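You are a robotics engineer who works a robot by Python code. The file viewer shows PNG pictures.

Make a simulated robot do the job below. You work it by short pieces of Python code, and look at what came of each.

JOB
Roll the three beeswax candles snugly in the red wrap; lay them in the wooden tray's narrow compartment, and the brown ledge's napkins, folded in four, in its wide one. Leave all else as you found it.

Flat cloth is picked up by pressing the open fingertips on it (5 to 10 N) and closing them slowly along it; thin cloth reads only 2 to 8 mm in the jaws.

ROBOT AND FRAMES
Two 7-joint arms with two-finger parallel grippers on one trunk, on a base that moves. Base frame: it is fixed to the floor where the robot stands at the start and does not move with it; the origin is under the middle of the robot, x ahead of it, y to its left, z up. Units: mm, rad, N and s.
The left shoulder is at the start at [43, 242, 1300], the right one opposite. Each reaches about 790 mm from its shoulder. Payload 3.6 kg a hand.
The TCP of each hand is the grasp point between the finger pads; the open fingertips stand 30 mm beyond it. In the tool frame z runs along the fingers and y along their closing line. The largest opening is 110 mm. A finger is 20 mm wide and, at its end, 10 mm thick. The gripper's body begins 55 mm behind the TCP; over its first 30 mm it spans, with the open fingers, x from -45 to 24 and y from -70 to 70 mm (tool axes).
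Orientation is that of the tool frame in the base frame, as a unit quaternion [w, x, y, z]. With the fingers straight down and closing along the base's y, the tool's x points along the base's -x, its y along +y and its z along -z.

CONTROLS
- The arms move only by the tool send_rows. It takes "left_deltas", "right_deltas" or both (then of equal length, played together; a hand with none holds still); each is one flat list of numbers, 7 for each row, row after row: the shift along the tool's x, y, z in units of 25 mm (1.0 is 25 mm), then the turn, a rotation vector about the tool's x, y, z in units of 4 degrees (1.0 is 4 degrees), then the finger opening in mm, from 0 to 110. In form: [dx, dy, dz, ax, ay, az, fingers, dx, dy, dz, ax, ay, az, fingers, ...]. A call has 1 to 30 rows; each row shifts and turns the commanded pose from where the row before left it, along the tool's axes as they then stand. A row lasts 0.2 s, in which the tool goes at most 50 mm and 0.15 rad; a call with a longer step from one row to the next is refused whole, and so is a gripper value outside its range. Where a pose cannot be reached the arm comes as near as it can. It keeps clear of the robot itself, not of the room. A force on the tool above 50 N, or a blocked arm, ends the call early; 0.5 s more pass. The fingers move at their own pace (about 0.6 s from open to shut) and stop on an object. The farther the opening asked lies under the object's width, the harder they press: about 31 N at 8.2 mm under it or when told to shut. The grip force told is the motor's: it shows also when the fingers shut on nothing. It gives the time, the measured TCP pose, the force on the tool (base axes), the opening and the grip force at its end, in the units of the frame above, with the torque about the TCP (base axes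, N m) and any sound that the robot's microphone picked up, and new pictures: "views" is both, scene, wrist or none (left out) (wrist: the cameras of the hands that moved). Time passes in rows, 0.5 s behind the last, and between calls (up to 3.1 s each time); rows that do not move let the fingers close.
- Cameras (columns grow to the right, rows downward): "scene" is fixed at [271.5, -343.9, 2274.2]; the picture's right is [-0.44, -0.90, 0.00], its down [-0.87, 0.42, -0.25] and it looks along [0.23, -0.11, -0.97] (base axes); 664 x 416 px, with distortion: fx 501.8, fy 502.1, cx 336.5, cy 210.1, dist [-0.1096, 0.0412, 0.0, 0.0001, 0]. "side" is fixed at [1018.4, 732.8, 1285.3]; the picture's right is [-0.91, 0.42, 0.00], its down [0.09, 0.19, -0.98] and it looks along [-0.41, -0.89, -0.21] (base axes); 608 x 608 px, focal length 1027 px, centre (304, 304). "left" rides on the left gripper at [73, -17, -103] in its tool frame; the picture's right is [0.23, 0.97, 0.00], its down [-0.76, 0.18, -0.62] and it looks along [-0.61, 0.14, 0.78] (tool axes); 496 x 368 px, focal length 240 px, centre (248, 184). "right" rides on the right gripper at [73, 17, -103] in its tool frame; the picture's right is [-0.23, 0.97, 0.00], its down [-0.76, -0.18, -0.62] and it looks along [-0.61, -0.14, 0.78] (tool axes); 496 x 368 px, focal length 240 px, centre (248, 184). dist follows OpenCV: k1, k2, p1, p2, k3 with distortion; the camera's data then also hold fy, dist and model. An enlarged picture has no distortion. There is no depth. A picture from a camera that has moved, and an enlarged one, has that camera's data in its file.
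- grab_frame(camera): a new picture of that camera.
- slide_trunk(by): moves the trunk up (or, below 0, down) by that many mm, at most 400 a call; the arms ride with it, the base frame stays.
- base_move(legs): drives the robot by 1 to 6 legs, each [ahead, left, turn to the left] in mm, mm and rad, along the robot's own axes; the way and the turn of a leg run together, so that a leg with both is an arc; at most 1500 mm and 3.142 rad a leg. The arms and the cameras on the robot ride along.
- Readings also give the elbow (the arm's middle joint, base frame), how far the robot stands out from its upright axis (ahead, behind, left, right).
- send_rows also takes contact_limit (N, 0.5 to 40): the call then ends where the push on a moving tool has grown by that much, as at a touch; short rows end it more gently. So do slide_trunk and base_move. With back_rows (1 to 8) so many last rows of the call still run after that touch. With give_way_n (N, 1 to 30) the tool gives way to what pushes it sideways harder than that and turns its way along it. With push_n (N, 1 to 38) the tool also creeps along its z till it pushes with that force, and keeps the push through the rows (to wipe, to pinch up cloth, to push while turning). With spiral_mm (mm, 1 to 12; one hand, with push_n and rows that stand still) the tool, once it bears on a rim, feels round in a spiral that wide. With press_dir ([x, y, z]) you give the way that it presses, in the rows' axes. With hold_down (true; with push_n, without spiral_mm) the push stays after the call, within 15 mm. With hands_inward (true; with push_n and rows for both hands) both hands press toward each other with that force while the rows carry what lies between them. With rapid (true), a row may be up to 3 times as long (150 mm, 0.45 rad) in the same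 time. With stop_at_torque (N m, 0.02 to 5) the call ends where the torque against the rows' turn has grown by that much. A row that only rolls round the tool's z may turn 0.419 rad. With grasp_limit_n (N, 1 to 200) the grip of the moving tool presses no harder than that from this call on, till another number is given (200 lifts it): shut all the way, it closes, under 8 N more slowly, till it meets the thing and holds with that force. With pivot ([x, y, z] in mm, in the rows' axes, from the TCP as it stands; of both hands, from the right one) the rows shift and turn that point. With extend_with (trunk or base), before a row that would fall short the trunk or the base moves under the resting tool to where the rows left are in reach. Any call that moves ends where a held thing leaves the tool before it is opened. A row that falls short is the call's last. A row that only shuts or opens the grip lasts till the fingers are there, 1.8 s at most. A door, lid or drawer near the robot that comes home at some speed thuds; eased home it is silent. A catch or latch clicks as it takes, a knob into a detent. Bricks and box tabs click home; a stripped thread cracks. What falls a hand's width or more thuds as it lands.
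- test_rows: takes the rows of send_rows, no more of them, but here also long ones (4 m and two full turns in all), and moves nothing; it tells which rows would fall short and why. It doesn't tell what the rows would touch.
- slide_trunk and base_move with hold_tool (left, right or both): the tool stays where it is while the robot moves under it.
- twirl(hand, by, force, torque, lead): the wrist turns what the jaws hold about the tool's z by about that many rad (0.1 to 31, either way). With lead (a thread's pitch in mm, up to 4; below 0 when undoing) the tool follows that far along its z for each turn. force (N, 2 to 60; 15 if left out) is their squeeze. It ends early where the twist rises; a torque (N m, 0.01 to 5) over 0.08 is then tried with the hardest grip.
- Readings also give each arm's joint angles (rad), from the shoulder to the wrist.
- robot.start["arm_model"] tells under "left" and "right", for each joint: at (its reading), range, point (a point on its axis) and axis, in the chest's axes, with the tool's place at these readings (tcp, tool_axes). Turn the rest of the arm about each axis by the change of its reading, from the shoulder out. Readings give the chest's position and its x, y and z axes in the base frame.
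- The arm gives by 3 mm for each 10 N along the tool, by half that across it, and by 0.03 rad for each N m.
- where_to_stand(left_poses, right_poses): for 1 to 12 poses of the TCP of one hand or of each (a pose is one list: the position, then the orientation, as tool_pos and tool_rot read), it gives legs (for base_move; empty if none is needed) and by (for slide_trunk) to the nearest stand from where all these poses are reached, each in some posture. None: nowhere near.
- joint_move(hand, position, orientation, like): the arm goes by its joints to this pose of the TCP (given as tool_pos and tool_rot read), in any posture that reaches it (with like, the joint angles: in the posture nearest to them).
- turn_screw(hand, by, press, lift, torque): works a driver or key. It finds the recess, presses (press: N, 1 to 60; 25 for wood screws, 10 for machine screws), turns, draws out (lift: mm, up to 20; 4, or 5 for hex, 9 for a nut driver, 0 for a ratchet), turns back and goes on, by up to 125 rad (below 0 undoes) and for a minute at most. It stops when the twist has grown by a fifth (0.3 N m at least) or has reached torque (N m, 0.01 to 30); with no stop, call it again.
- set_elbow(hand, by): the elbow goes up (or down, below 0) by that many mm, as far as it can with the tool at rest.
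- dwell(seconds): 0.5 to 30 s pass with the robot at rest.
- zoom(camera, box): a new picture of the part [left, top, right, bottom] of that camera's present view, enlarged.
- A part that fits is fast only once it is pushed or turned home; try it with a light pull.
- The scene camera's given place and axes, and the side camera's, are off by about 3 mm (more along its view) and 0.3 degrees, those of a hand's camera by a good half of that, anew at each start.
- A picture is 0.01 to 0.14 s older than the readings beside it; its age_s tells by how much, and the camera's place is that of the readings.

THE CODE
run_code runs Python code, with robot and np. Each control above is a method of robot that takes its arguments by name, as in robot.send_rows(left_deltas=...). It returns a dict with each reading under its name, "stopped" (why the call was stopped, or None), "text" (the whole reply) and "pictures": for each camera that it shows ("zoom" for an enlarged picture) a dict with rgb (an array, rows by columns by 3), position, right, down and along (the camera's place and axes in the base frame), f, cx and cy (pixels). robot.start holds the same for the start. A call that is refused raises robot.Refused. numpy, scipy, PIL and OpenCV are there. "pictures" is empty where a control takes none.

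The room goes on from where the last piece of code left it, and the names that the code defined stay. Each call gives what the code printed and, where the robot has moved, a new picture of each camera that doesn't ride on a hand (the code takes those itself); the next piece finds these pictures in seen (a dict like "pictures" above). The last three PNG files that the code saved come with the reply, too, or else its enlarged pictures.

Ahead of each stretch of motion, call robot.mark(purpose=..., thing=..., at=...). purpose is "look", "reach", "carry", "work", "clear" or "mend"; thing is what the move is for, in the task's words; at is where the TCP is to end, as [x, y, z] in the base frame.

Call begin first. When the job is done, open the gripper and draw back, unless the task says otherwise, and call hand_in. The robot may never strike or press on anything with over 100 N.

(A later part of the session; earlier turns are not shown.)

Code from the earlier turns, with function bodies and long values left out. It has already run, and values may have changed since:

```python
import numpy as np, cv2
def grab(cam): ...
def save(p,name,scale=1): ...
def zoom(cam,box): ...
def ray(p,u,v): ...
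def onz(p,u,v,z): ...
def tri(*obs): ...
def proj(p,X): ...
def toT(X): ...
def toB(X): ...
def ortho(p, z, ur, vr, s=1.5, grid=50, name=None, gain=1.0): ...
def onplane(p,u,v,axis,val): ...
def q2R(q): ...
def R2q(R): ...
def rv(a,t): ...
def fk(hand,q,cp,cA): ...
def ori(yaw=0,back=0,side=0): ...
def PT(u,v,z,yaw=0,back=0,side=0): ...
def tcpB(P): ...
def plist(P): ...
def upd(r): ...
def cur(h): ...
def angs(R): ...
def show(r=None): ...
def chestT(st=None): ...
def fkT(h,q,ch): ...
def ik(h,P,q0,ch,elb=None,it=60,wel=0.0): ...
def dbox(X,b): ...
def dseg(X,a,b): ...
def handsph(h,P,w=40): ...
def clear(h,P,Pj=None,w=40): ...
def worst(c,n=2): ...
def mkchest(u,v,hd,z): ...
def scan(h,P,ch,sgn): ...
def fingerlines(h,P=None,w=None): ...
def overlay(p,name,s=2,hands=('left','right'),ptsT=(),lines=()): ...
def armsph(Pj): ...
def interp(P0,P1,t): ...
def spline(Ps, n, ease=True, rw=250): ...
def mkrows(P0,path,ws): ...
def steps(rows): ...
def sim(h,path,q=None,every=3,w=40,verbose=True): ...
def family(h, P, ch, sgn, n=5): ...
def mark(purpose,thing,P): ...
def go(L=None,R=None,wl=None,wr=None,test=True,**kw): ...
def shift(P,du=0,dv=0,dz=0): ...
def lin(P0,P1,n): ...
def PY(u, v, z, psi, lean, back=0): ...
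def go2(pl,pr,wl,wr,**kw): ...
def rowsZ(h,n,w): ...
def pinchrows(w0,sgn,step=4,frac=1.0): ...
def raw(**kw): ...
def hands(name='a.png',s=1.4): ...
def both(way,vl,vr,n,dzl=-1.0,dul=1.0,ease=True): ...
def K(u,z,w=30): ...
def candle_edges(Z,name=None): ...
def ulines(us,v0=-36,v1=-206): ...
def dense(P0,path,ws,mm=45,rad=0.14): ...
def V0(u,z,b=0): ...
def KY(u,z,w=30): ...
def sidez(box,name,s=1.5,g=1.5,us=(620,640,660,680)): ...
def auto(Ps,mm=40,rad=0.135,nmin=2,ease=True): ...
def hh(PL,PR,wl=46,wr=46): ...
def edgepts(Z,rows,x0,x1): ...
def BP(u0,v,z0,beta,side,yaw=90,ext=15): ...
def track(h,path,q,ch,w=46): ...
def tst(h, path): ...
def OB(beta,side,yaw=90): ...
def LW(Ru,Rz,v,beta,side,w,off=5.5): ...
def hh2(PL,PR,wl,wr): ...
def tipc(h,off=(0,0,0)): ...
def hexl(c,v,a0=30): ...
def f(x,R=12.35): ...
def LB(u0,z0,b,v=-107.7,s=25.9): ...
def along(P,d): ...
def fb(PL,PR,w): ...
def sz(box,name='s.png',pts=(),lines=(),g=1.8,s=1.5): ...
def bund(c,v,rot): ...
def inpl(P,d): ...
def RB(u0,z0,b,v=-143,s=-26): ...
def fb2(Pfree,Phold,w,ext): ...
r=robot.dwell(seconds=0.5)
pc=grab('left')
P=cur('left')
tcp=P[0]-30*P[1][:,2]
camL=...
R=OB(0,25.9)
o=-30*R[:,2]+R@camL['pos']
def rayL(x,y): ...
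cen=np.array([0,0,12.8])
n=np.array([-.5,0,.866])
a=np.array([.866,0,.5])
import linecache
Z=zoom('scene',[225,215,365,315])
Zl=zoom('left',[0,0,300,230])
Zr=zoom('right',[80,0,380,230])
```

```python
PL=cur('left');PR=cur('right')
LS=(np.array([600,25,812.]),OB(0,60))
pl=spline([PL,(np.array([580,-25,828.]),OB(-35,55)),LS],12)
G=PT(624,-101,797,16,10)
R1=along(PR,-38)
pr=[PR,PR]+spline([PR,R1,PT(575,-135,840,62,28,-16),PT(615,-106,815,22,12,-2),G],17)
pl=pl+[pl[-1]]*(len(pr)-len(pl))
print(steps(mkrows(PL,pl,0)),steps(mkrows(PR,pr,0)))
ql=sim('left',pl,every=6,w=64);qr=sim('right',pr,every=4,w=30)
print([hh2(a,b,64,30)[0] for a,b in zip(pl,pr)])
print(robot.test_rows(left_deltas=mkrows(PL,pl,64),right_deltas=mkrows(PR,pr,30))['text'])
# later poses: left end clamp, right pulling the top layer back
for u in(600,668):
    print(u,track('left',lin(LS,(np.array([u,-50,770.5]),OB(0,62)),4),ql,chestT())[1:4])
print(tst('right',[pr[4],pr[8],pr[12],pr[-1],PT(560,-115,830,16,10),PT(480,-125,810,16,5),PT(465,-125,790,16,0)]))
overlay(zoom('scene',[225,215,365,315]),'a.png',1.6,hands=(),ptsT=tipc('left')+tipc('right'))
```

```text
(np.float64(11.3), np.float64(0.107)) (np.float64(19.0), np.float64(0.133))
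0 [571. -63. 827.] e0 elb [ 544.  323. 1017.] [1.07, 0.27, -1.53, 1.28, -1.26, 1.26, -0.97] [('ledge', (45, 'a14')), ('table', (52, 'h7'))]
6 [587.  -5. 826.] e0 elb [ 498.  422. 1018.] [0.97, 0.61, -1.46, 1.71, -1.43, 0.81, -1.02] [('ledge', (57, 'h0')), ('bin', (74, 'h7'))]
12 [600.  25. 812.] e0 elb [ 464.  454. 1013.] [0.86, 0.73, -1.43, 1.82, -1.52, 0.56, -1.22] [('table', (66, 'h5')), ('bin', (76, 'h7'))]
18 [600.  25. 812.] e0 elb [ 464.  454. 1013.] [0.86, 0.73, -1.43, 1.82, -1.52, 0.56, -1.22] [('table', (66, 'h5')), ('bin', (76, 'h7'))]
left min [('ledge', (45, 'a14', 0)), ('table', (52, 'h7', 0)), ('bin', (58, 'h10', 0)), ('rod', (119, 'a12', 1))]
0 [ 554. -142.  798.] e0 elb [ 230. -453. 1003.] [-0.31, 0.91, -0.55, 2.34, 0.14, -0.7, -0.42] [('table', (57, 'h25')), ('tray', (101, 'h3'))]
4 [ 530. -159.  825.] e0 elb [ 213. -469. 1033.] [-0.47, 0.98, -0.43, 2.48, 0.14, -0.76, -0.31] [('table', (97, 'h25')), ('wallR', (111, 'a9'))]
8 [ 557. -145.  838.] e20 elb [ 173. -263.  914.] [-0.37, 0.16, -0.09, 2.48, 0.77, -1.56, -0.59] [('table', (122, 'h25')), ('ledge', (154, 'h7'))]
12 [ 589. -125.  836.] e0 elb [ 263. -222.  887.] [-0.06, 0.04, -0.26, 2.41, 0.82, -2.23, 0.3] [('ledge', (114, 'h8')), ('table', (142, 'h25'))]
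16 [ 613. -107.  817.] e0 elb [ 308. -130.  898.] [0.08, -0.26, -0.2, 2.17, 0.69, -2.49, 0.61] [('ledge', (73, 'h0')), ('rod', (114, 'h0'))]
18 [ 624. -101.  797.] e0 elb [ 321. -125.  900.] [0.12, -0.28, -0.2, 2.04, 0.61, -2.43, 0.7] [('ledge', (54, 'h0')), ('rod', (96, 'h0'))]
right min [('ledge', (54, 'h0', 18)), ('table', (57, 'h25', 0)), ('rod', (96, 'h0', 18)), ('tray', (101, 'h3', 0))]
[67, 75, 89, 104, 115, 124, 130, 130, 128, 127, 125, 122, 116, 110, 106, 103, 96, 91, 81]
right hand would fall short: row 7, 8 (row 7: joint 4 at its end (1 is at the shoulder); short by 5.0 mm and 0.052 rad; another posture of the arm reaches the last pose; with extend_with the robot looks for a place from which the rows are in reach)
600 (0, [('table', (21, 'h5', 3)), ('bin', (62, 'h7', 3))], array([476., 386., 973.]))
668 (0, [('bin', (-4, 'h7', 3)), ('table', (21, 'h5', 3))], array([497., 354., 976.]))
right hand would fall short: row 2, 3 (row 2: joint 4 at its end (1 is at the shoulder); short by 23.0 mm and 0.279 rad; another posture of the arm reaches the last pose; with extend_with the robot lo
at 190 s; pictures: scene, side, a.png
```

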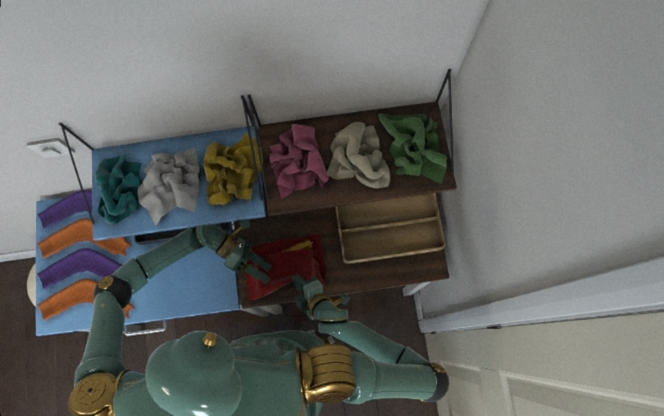

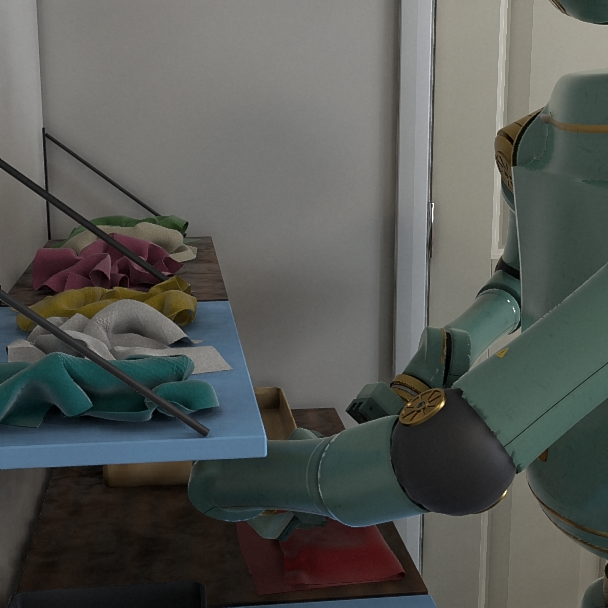

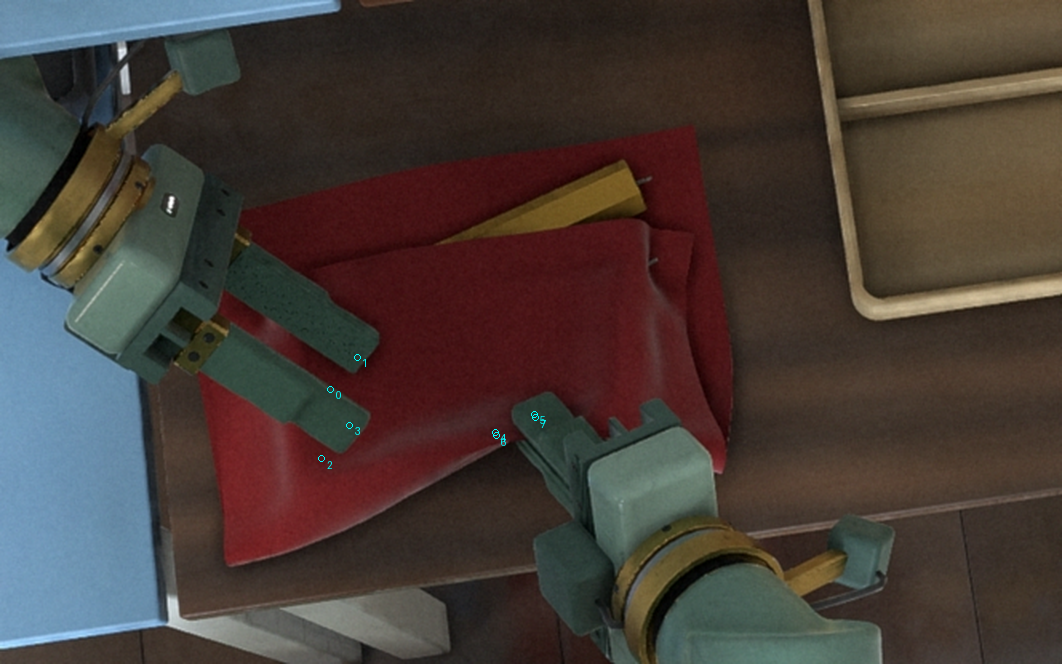

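```python
LS=(np.array([605,22,812.]),OB(0,55))
pl=spline([PL,(np.array([582,-25,828.]),OB(-35,52)),LS],12)
G=PT(623,-96,797,16,10)
R1=(PR[0]+np.array([-14,-14,22.]),OB(30,-24))
for W in (PT(560,-140,835,70,12,-18),):
    pr=[PR,PR]+spline([PR,R1,W,PT(612,-104,815,24,9,-3),G],17)
    pl2=pl+[pl[-1]]*(len(pr)-len(pl))
    print(steps(mkrows(PL,pl2,0)),steps(mkrows(PR,pr,0)))
    qr=sim('right',pr,every=3,w=30)
    print(robot.test_rows(left_deltas=mkrows(PL,pl2,64),right_deltas=mkrows(PR,pr,30))['text'])
back=auto([G,PT(570,-110,825,12,0),PT(500,-122,812,5,-18),PT(455,-125,780,0,-30)])
sim('right',back,q=qr,every=3,w=10)
print(tst('right',pr[2::2]+back))
```

```text
(np.float64(11.3), np.float64(0.104)) (np.float64(11.9), np.float64(0.136))
0 [ 554. -142.  798.] e0 elb [ 230. -453. 1003.] [-0.31, 0.91, -0.55, 2.34, 0.14, -0.7, -0.42] [('table', (57, 'h25')), ('tray', (101, 'h3'))]
3 [ 545. -152.  811.] e0 elb [ 252. -472. 1023.] [-0.24, 1.01, -0.56, 2.43, 0.38, -0.88, -0.35] [('table', (84, 'h25')), ('wallR', (108, 'a9'))]
6 [ 543. -154.  826.] e3 elb [ 256. -443.  986.] [-0.17, 0.85, -0.38, 2.48, 0.92, -1.38, -0.29] [('table', (120, 'h25')), ('tray', (136, 'h3'))]
9 [ 558. -141.  835.] e0 elb [ 319. -411.  954.] [0.13, 0.72, -0.47, 2.42, 1.29, -1.89, 0.27] [('ledge', (116, 'h8')), ('table', (145, 'h28'))]
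12 [ 581. -125.  831.] e0 elb [ 361. -371.  935.] [0.29, 0.57, -0.6, 2.33, 1.34, -2.19, 0.85] [('ledge', (103, 'h0')), ('table', (146, 'h28'))]
15 [ 606. -108.  819.] e0 elb [ 396. -330.  925.] [0.41, 0.43, -0.69, 2.18, 1.39, -2.4, 1.31] [('ledge', (70, 'h0')), ('rod', (111, 'h0'))]
18 [623. -96. 797.] e0 elb [ 404. -301.  917.] [0.43, 0.33, -0.73, 2.04, 1.27, -2.42, 1.49] [('ledge', (55, 'h0')), ('rod', (97, 'h0'))]
right min [('ledge', (55, 'h0', 18)), ('table', (57, 'h25', 0)), ('rod', (97, 'h0', 18)), ('wallR', (100, 'a9', 4))]
every row is in reach
0 [ 609. -100.  808.] e0 elb [ 403. -301.  917.] [0.43, 0.33, -0.71, 2.09, 1.44, -2.58, 1.64] [('ledge', (57, 'h0')), ('rod', (99, 'h0'))]
3 [ 537. -117.  822.] e0 elb [ 430. -354.  951.] [0.57, 0.53, -0.87, 2.17, 2.04, -2.73, 2.19] [('ledge', (69, 'h0')), ('rod', (109, 'h0'))]
6 [ 468. -125.  792.] e0 elb [ 412. -366.  950.] [0.51, 0.57, -0.94, 2.08, 2.18, -2.63, 2.27] [('ledge', (79, 'h0')), ('table', (101, 'h5'))]
7 [ 455. -125.  780.] e0 elb [ 404. -364.  945.] [0.48, 0.57, -0.94, 2.04, 2.18, -2.61, 2.26] [('table', (84, 'h5')), ('ledge', (87, 'h0'))]
right min [('ledge', (57, 'h0', 0)), ('table', (84, 'h5', 7)), ('rod', (99, 'h0', 0)), ('tray', (138, 'h7', 7))]
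every row is in reach
at 190 s; pictures: scene, side
```

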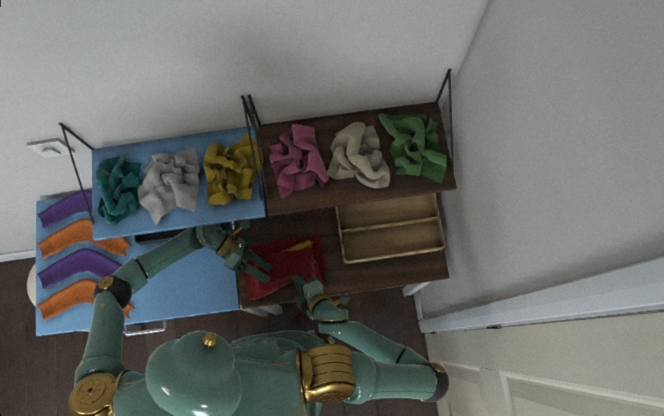

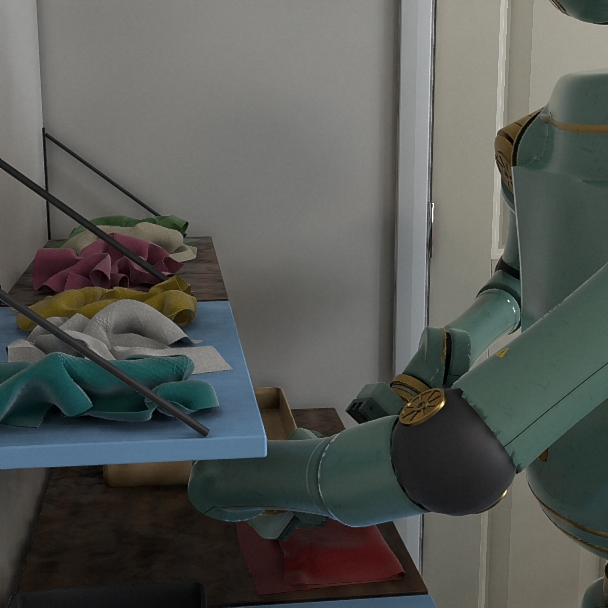

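```python
R1=(PR[0]+np.array([-4,-9,19.]),OB(28,-25))
pr=[PR,PR]+spline([PR,R1,PT(580,-135,830,70,10,-20),PT(614,-104,815,24,8,-4),G],17)
pl2=pl+[pl[-1]]*(len(pr)-len(pl))
print(steps(mkrows(PR,pr,0)))
qr=sim('right',pr,every=6,w=30)
mark('mend','red wrap',PT(623,-96,782,16,10))
r=go(L=pl2,R=pr,wl=64,wr=[30]+[36]*8+[30]*10)
Z=zoom('scene',[225,215,365,315])
ortho(Z,778,(480,700),(-300,40),s=3.2,grid=20,name='a.png',gain=1.9)
pr_=grab('right');ortho(pr_,782,(520,700),(-250,10),s=3.5,grid=20,name='r.png',gain=1.6)
Zs=sz([220,440,420,608],name='s.png')
```

```text
(np.float64(12.3), np.float64(0.14))
0 [ 554. -142.  798.] e0 elb [ 230. -453. 1003.] [-0.31, 0.91, -0.55, 2.34, 0.14, -0.7, -0.42] [('table', (57, 'h25')), ('tray', (101, 'h3'))]
6 [ 554. -150.  822.] e0 elb [ 302. -471. 1016.] [0.04, 1.0, -0.62, 2.44, 0.91, -1.25, -0.17] [('frame', (102, 'a9')), ('wallR', (109, 'a9'))]
12 [ 595. -122.  827.] e0 elb [ 397. -401.  967.] [0.46, 0.7, -0.77, 2.26, 1.36, -1.97, 0.85] [('ledge', (84, 'h0')), ('rod', (130, 'h0'))]
18 [623. -96. 797.] e0 elb [ 437. -336.  946.] [0.59, 0.47, -0.92, 2.04, 1.33, -2.26, 1.58] [('ledge', (55, 'h0')), ('rod', (97, 'h0'))]
right min [('ledge', (55, 'h0', 16)), ('table', (57, 'h25', 0)), ('rod', (95, 'h0', 16)), ('frame', (99, 'a9', 5))]
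stopped: None t 194.0
l tip [605.1  22.  811.6] yaw/back/side [89.9 -0.3 55.2] w 63.8 gf 0.1 F [ 0.1 -0.4  0.1] elb [ 486.  450. 1030.] q [0.98, 0.71, -1.54, 1.84, -1.66, 0.55, -1.01]
r tip [623.4 -96.2 796.3] yaw/back/side [16.1 10.1  0.1] w 30.0 gf 0.0 F [0.1 0.4 0. ] elb [ 439. -337.  948.] q [0.6, 0.47, -0.94, 2.04, 1.33, -2.25, 1.58]
["left joints allow a turn about the tool's z of: [1.92, -4.887]", "right joints allow a turn about the tool's z of: [1.92, -4.712]"]
left err [ 0.1 -0.  -0.4] [('ledge', (74, 'h0')), ('table', (74, 'h5')), ('bin', (75, 'h7'))]
right err [ 0.4 -0.2 -0.7] [('ledge', (55, 'h0')), ('rod', (97, 'h0')), ('table', (113, 'h28'))]
at 194 s; pictures: scene, side, a.png, r.png, s.png
```

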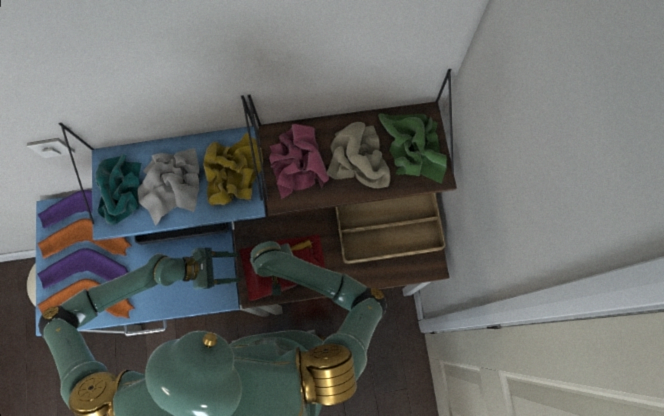

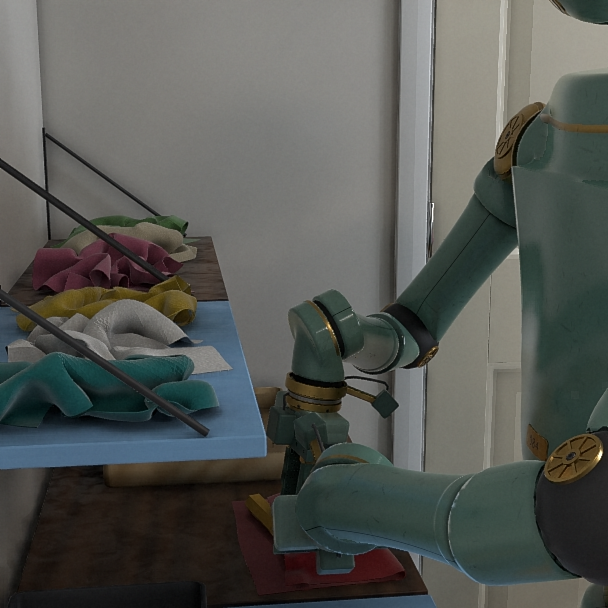

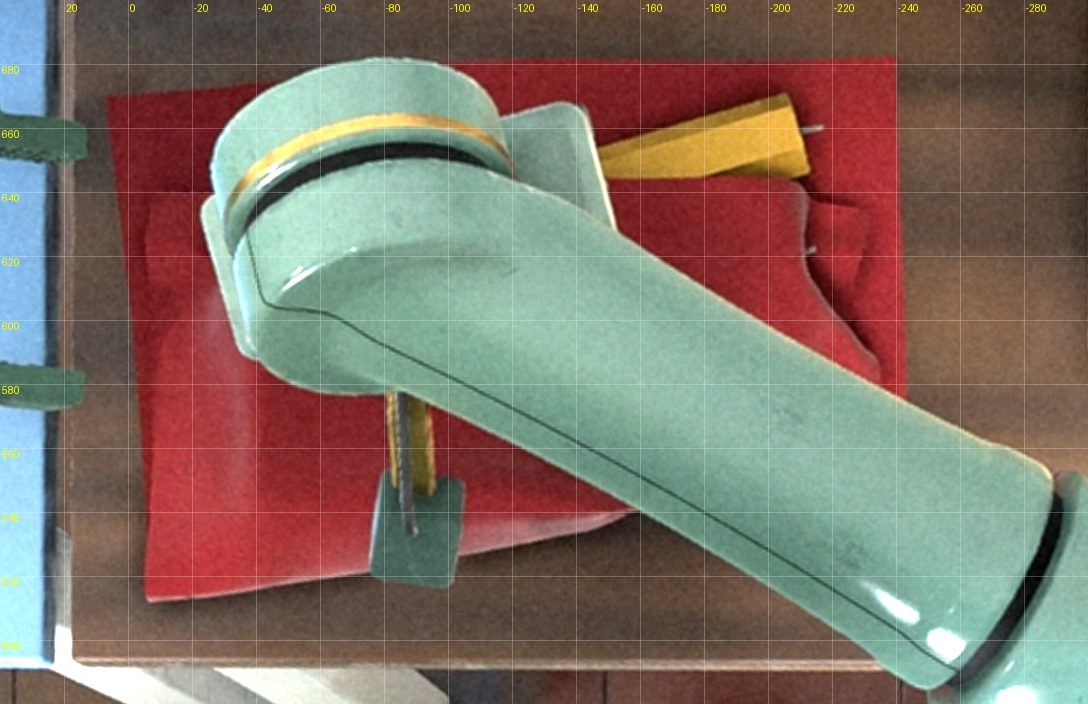

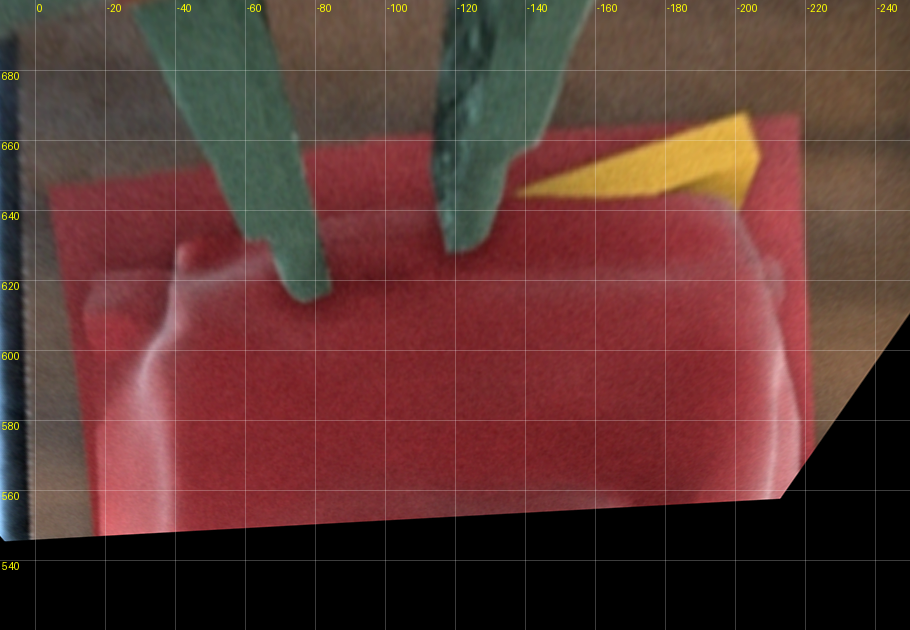

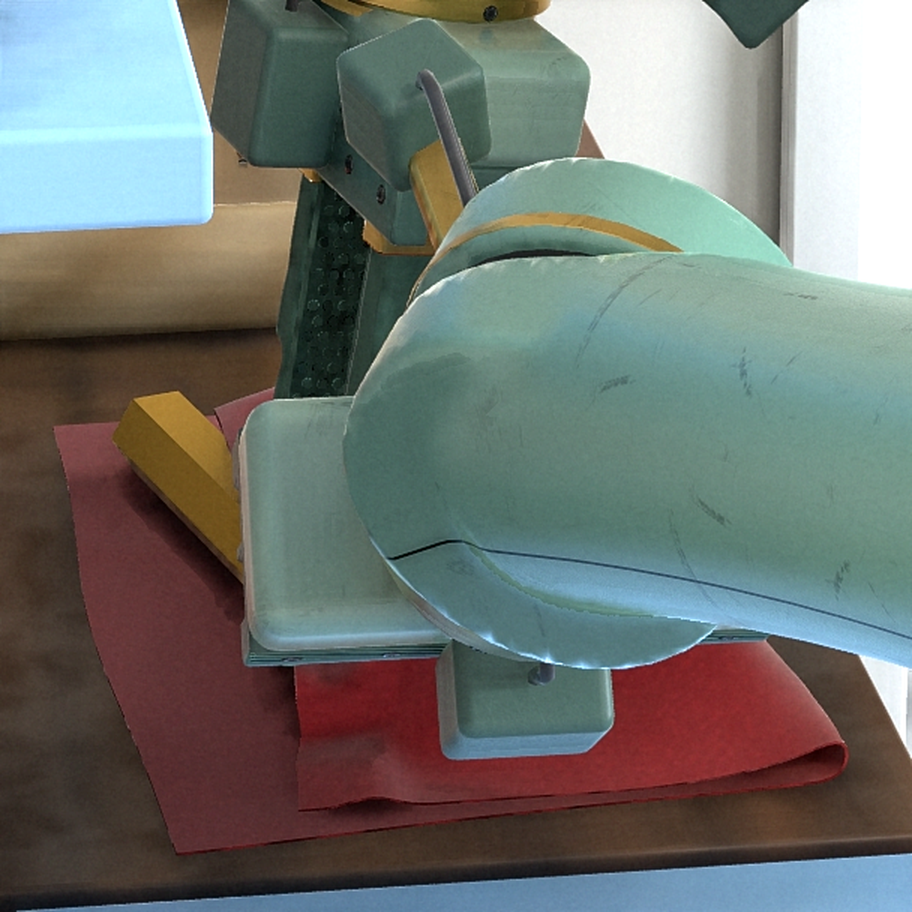

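```python
G=PT(626,-96,785,17.5,2)
print(worst(clear('right',G),2))
r=go(R=lin(cur('right'),G,2),wr=32)
r=raw(right_deltas=pinchrows(32,0),push_n=3,grasp_limit_n=200)
hands('h.png')
```

```text
[('ledge', (24, 'h0')), ('rod', (68, 'h0'))]
stopped: None t 194.7
l tip [605.2  22.1 811.5] yaw/back/side [89.9 -0.2 55.3] w 63.8 gf 0.1 F [ 0.1 -0.3  0.1] elb [ 486.  450. 1030.] q [0.98, 0.71, -1.54, 1.84, -1.66, 0.55, -1.01]
r tip [626.6 -95.7 785.4] yaw/back/side [17.5  2.  -0. ] w 33.0 gf 0.0 F [0.1 0.3 0.2] elb [ 454. -328.  953.] q [0.65, 0.44, -0.93, 1.91, 1.49, -2.28, 1.54]
["right joints allow a turn about the tool's z of: [1.745, -4.538]"]
right err [0.6 0.3 0.4] [('ledge', (24, 'h0')), ('rod', (67, 'h0')), ('table', (104, 'h28'))]
stopped: None t 201.9
l tip [605.1  22.  811.5] yaw/back/side [90.  -0.2 55.3] w 63.8 gf 0.1 F [ 0.1 -0.2  0.1] elb [ 486.  450. 1030.] q [0.98, 0.71, -1.54, 1.84, -1.66, 0.55, -1.01]
r tip [626.2 -95.7 781.3] yaw/back/side [17.4  2.1  0.2] w 0.2 gf 0.1 F [0.2 0.1 2.6] elb [ 454. -328.  952.] q [0.65, 0.44, -0.93, 1.9, 1.47, -2.27, 1.53]
[]
at 202 s; pictures: scene, side, h.png
```

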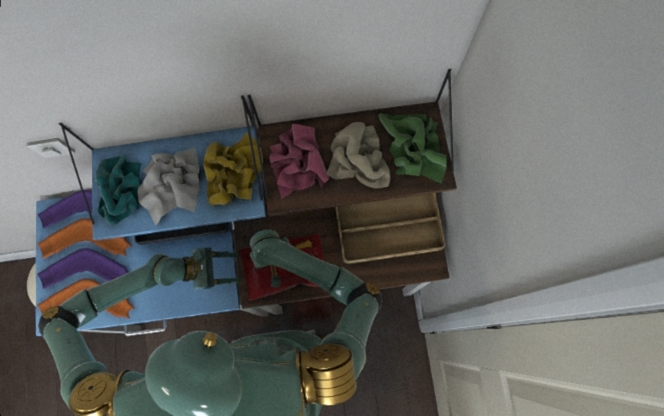

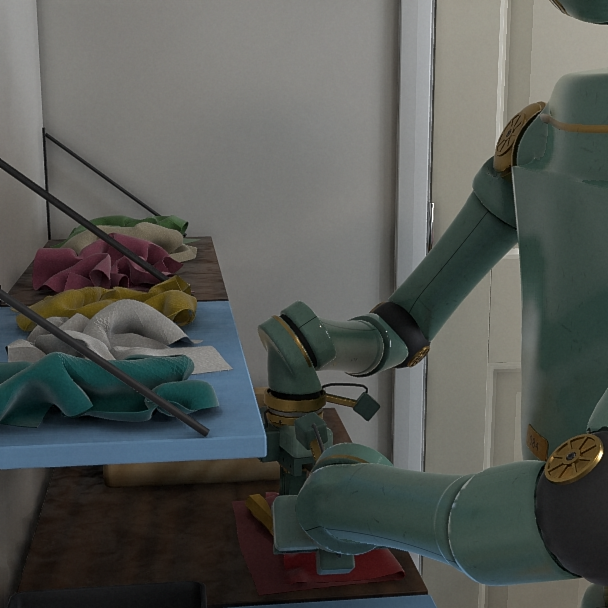

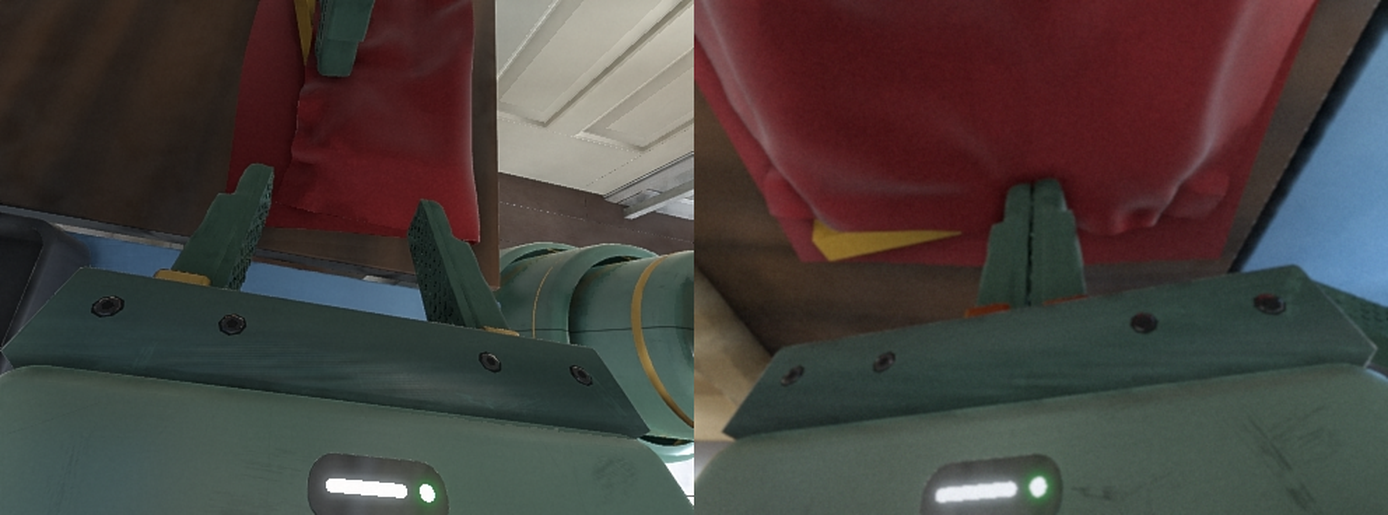

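```python
P=cur('right')
r=go(R=[shift(P,0,0,3),shift(P,0,0,2),shift(P,0,0,0)],wr=[20,42,42])
r=raw(right_deltas=pinchrows(42,0),push_n=8)
hands('h.png')
```

```text
stopped: None t 202.7
l tip [605.1  22.1 811.6] yaw/back/side [89.9 -0.2 55.3] w 63.8 gf 0.0 F [ 0.  -0.4  0.1] elb [ 486.  450. 1030.] q [0.98, 0.71, -1.54, 1.84, -1.66, 0.55, -1.01]
r tip [626.7 -95.5 781.2] yaw/back/side [17.4  2.   0.2] w 41.8 gf 0.0 F [-0.5  0.4  2.7] elb [ 453. -328.  953.] q [0.65, 0.44, -0.93, 1.9, 1.47, -2.27, 1.53]
["right joints allow a turn about the tool's z of: [1.745, -4.538]"]
right err [ 0.5  0.2 -0.1] [('ledge', (25, 'h0')), ('rod', (68, 'h0')), ('table', (100, 'h28'))]
stopped: None t 205.4
l tip [604.9  22.2 811.8] yaw/back/side [89.9 -0.2 55.3] w 63.8 gf 0.1 F [ 0.1 -0.3  0.1] elb [ 486.  450. 1030.] q [0.98, 0.71, -1.54, 1.84, -1.66, 0.55, -1.01]
r tip [626.8 -95.8 781. ] yaw/back/side [17.4  1.8  0.1] w 2.0 gf 31.4 F [-0.1 -0.3 10.2] elb [ 454. -328.  953.] q [0.65, 0.44, -0.93, 1.89, 1.48, -2.26, 1.52]
[]
at 205 s; pictures: scene, side, h.png
```

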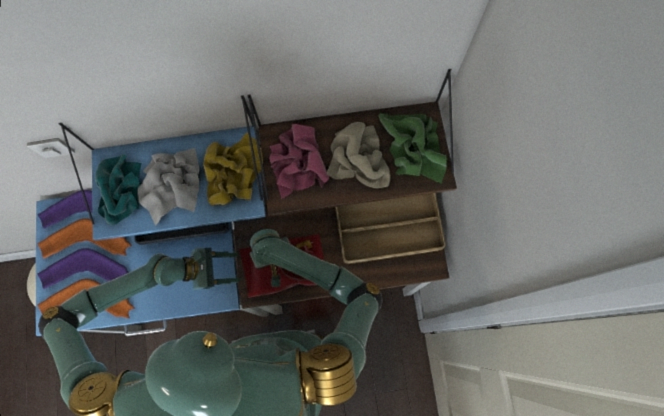

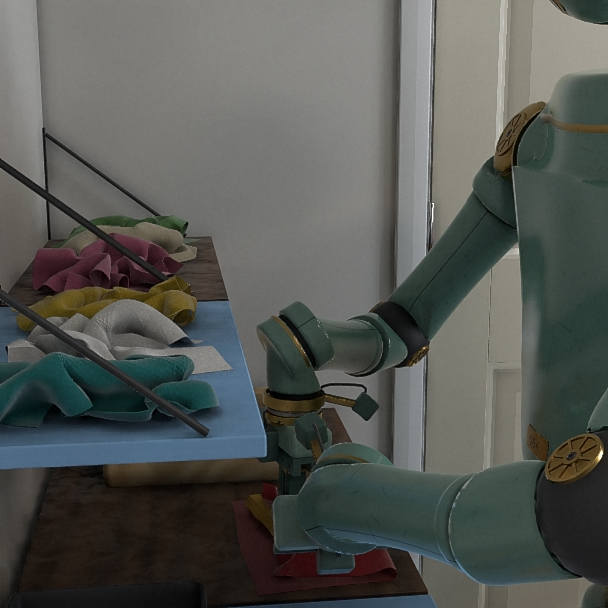

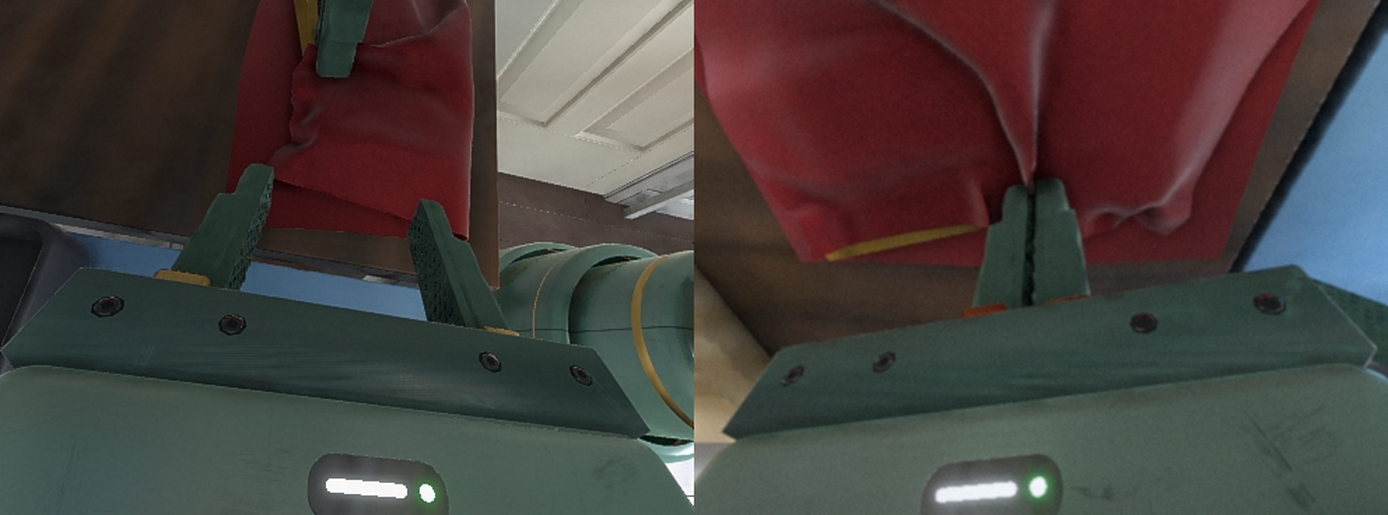

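```python
P=cur('right')
back=auto([P,PT(612,-99,808,15,3),PT(565,-108,828,10,-4),PT(500,-112,812,4,-18),PT(448,-112,765,0,-30)],mm=25)
sim('right',back,every=4,w=10)
mark('mend','red wrap',back[-1])
r=go(R=back,wr=0)
Z=zoom('scene',[225,215,365,315])
ortho(Z,772,(440,700),(-300,40),s=3.0,grid=20,name='a.png',gain=1.9)
hands('h.png')
```

```text
0 [622. -97. 793.] e0 elb [ 456. -333.  957.] [0.66, 0.46, -0.94, 1.94, 1.52, -2.3, 1.6] [('ledge', (27, 'h0')), ('rod', (70, 'h0'))]
4 [ 551. -109.  827.] e0 elb [ 464. -368.  983.] [0.75, 0.59, -1.05, 2.14, 1.91, -2.43, 2.05] [('ledge', (60, 'h0')), ('rod', (100, 'h0'))]
8 [ 467. -112.  789.] e0 elb [ 439. -374.  969.] [0.65, 0.61, -1.12, 2.08, 2.03, -2.35, 2.14] [('ledge', (84, 'h0')), ('table', (100, 'h27'))]
10 [ 448. -112.  765.] e0 elb [ 424. -369.  958.] [0.58, 0.59, -1.12, 2.0, 2.01, -2.33, 2.1] [('table', (69, 'h5')), ('ledge', (100, 'h0'))]
right min [('ledge', (27, 'h0', 0)), ('table', (69, 'h5', 10)), ('rod', (70, 'h0', 0)), ('tray', (145, 'a13', 10))]
stopped: None t 208.0
l tip [605.2  22.1 811.6] yaw/back/side [89.9 -0.2 55.3] w 63.8 gf 0.1 F [ 0.1 -0.3  0. ] elb [ 486.  450. 1030.] q [0.98, 0.71, -1.54, 1.84, -1.66, 0.55, -1.01]
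r tip [ 447.4 -111.8  760.9] yaw/back/side [  0.  -29.7  -0.3] w 2.0 gf 30.9 F [0.8 0.2 0.3] elb [ 424. -371.  959.] q [0.58, 0.6, -1.13, 2.0, 1.98, -2.29, 2.07]
["right joints allow a turn about the tool's z of: [1.047, -5.236]"]
right err [-0.6  0.2 -4.1] [('table', (66, 'h5')), ('ledge', (103, 'h0')), ('tray', (144, 'a13'))]
at 209 s; pictures: scene, side, a.png, h.png
```

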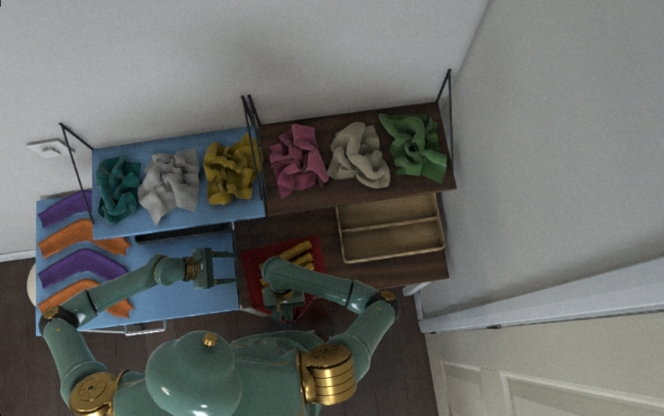

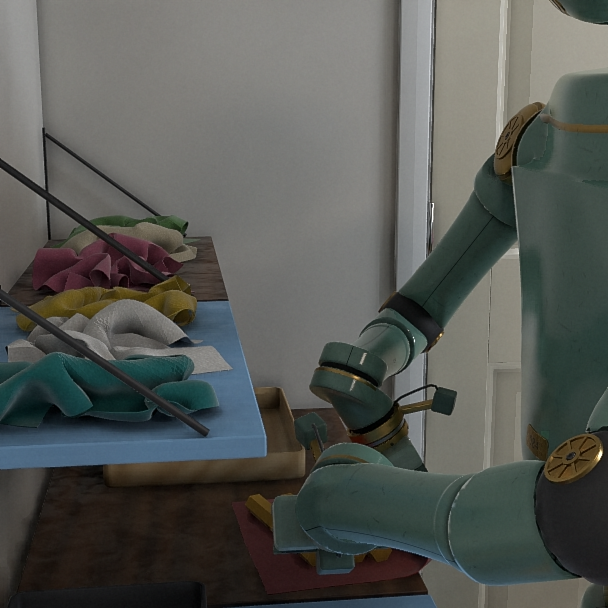

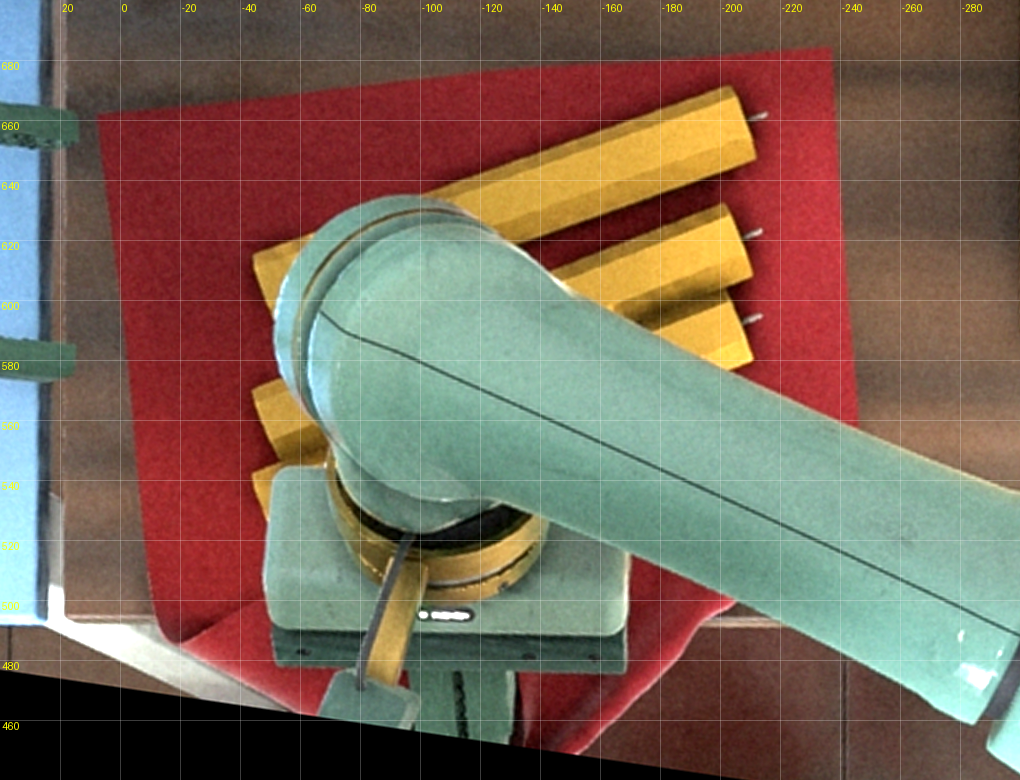

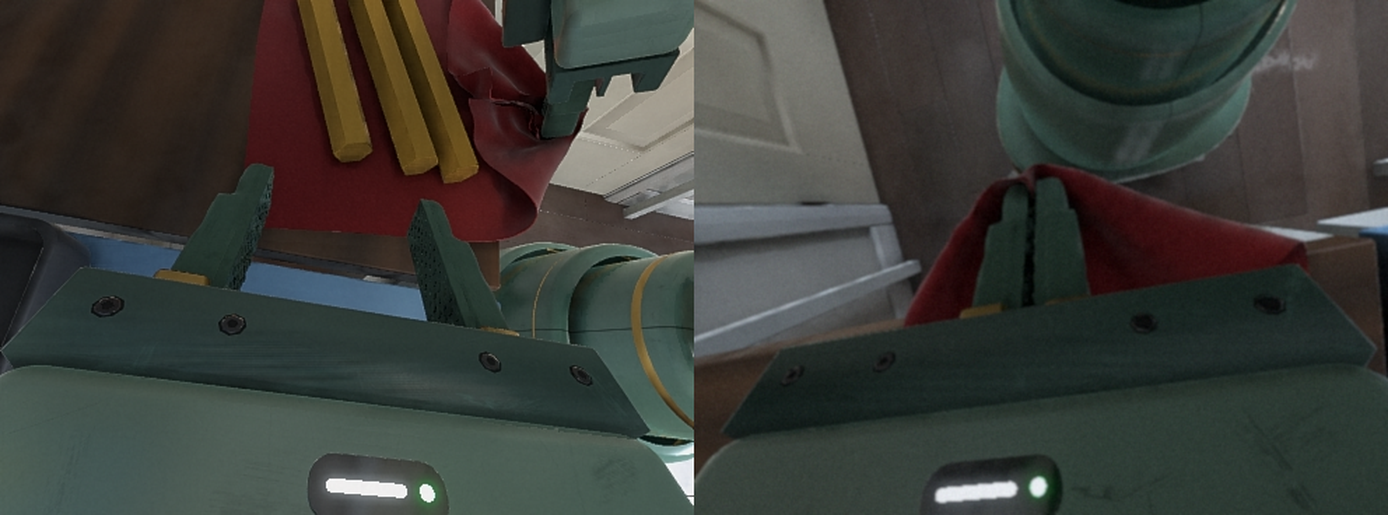

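```python
P=cur('right')
for G in (PT(418,-114,722,0,-22),PT(422,-114,724,0,-26)):
    p=auto([P,G],mm=20);print(tst('right',p),worst(clear('right',G,None,40),2))
G=PT(418,-114,722,0,-22);p=auto([P,G],mm=20)
r=go(R=p,wr=0)
hands('h.png')
```

```text
every row is in reach [('table', (37, 'h5')), ('tray', (160, 'h8'))]
every row is in reach [('table', (34, 'h5')), ('ledge', (151, 'h0'))]
stopped: None t 211.1
l tip [605.1  22.  811.5] yaw/back/side [90.  -0.2 55.3] w 63.8 gf 0.1 F [ 0.1 -0.4  0. ] elb [ 486.  450. 1030.] q [0.98, 0.71, -1.54, 1.84, -1.66, 0.55, -1.01]
r tip [ 418.4 -114.7  722.2] yaw/back/side [ -0.  -22.2   0.4] w 2.0 gf 31.4 F [0.9 0.3 0.8] elb [ 371. -372.  938.] q [0.37, 0.6, -1.09, 2.07, 1.63, -2.22, 1.99]
["right joints allow a turn about the tool's z of: [0.873, -5.061]"]
right err [ 0.4 -0.7  0.2] [('table', (37, 'h5')), ('tray', (159, 'a13')), ('ledge', (164, 'h0'))]
at 211 s; pictures: scene, side, h.png
```

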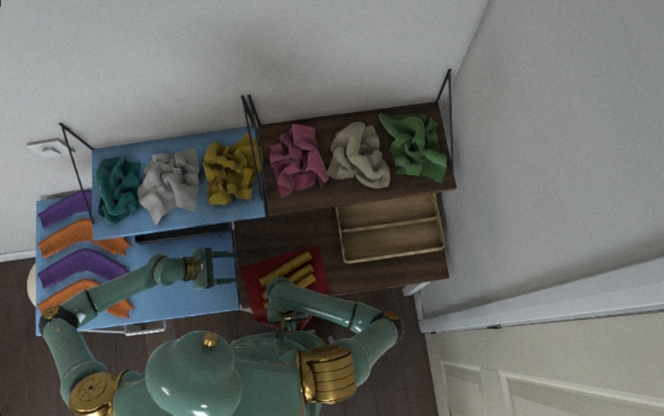

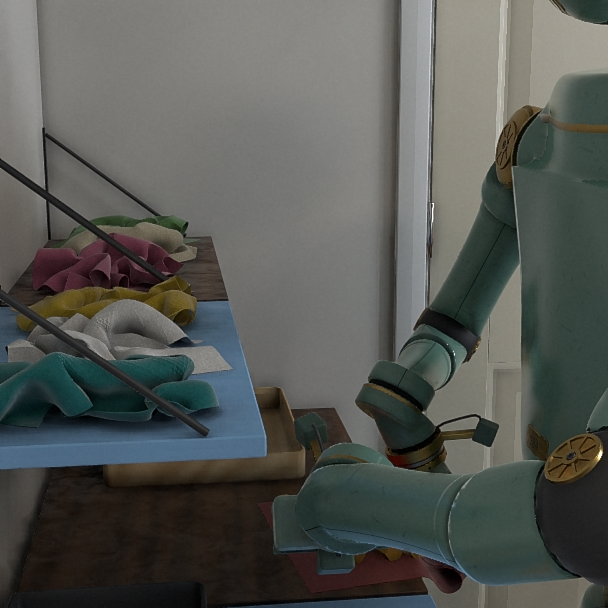

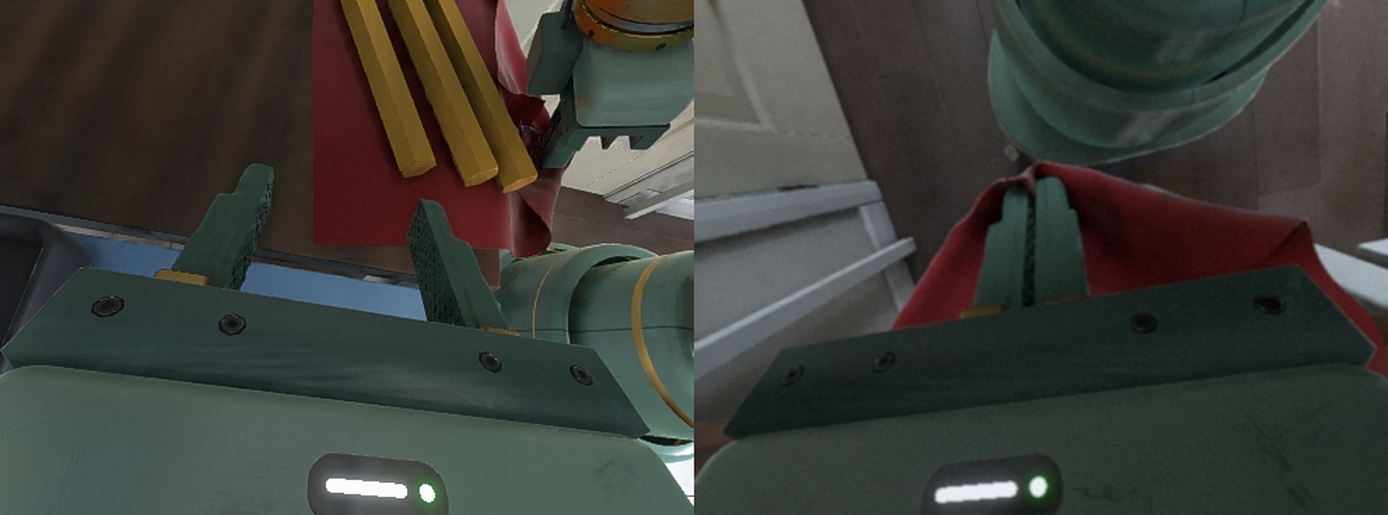

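```python
P=cur('right')
r=go(R=[P,P,shift(P,1,0,8),shift(P,2,0,22)],wr=[20,30,30,30])
Z=zoom('scene',[225,215,365,335])
ortho(Z,772,(440,700),(-300,40),s=3.0,grid=20,name='a.png',gain=1.9)
hands('h.png')
Zs=sz([330,440,498,608],name='s.png')
```

```text
stopped: None t 212.7
l tip [605.2  22.  811.5] yaw/back/side [90.  -0.2 55.3] w 63.8 gf 0.0 F [ 0.1 -0.4  0. ] elb [ 486.  450. 1030.] q [0.98, 0.71, -1.54, 1.84, -1.66, 0.55, -1.01]
r tip [ 420.5 -114.6  744.2] yaw/back/side [ -0.  -22.1   0.4] w 30.0 gf 0.1 F [0.2 0.3 0.4] elb [ 385. -378.  946.] q [0.43, 0.63, -1.12, 2.13, 1.71, -2.26, 2.08]
["right joints allow a turn about the tool's z of: [0.873, -5.236]"]
right err [ 0.1  0.1 -0. ] [('table', (59, 'h5')), ('ledge', (152, 'h0')), ('tray', (163, 'a13'))]
at 214 s; pictures: scene, side, a.png, h.png, s.png
```

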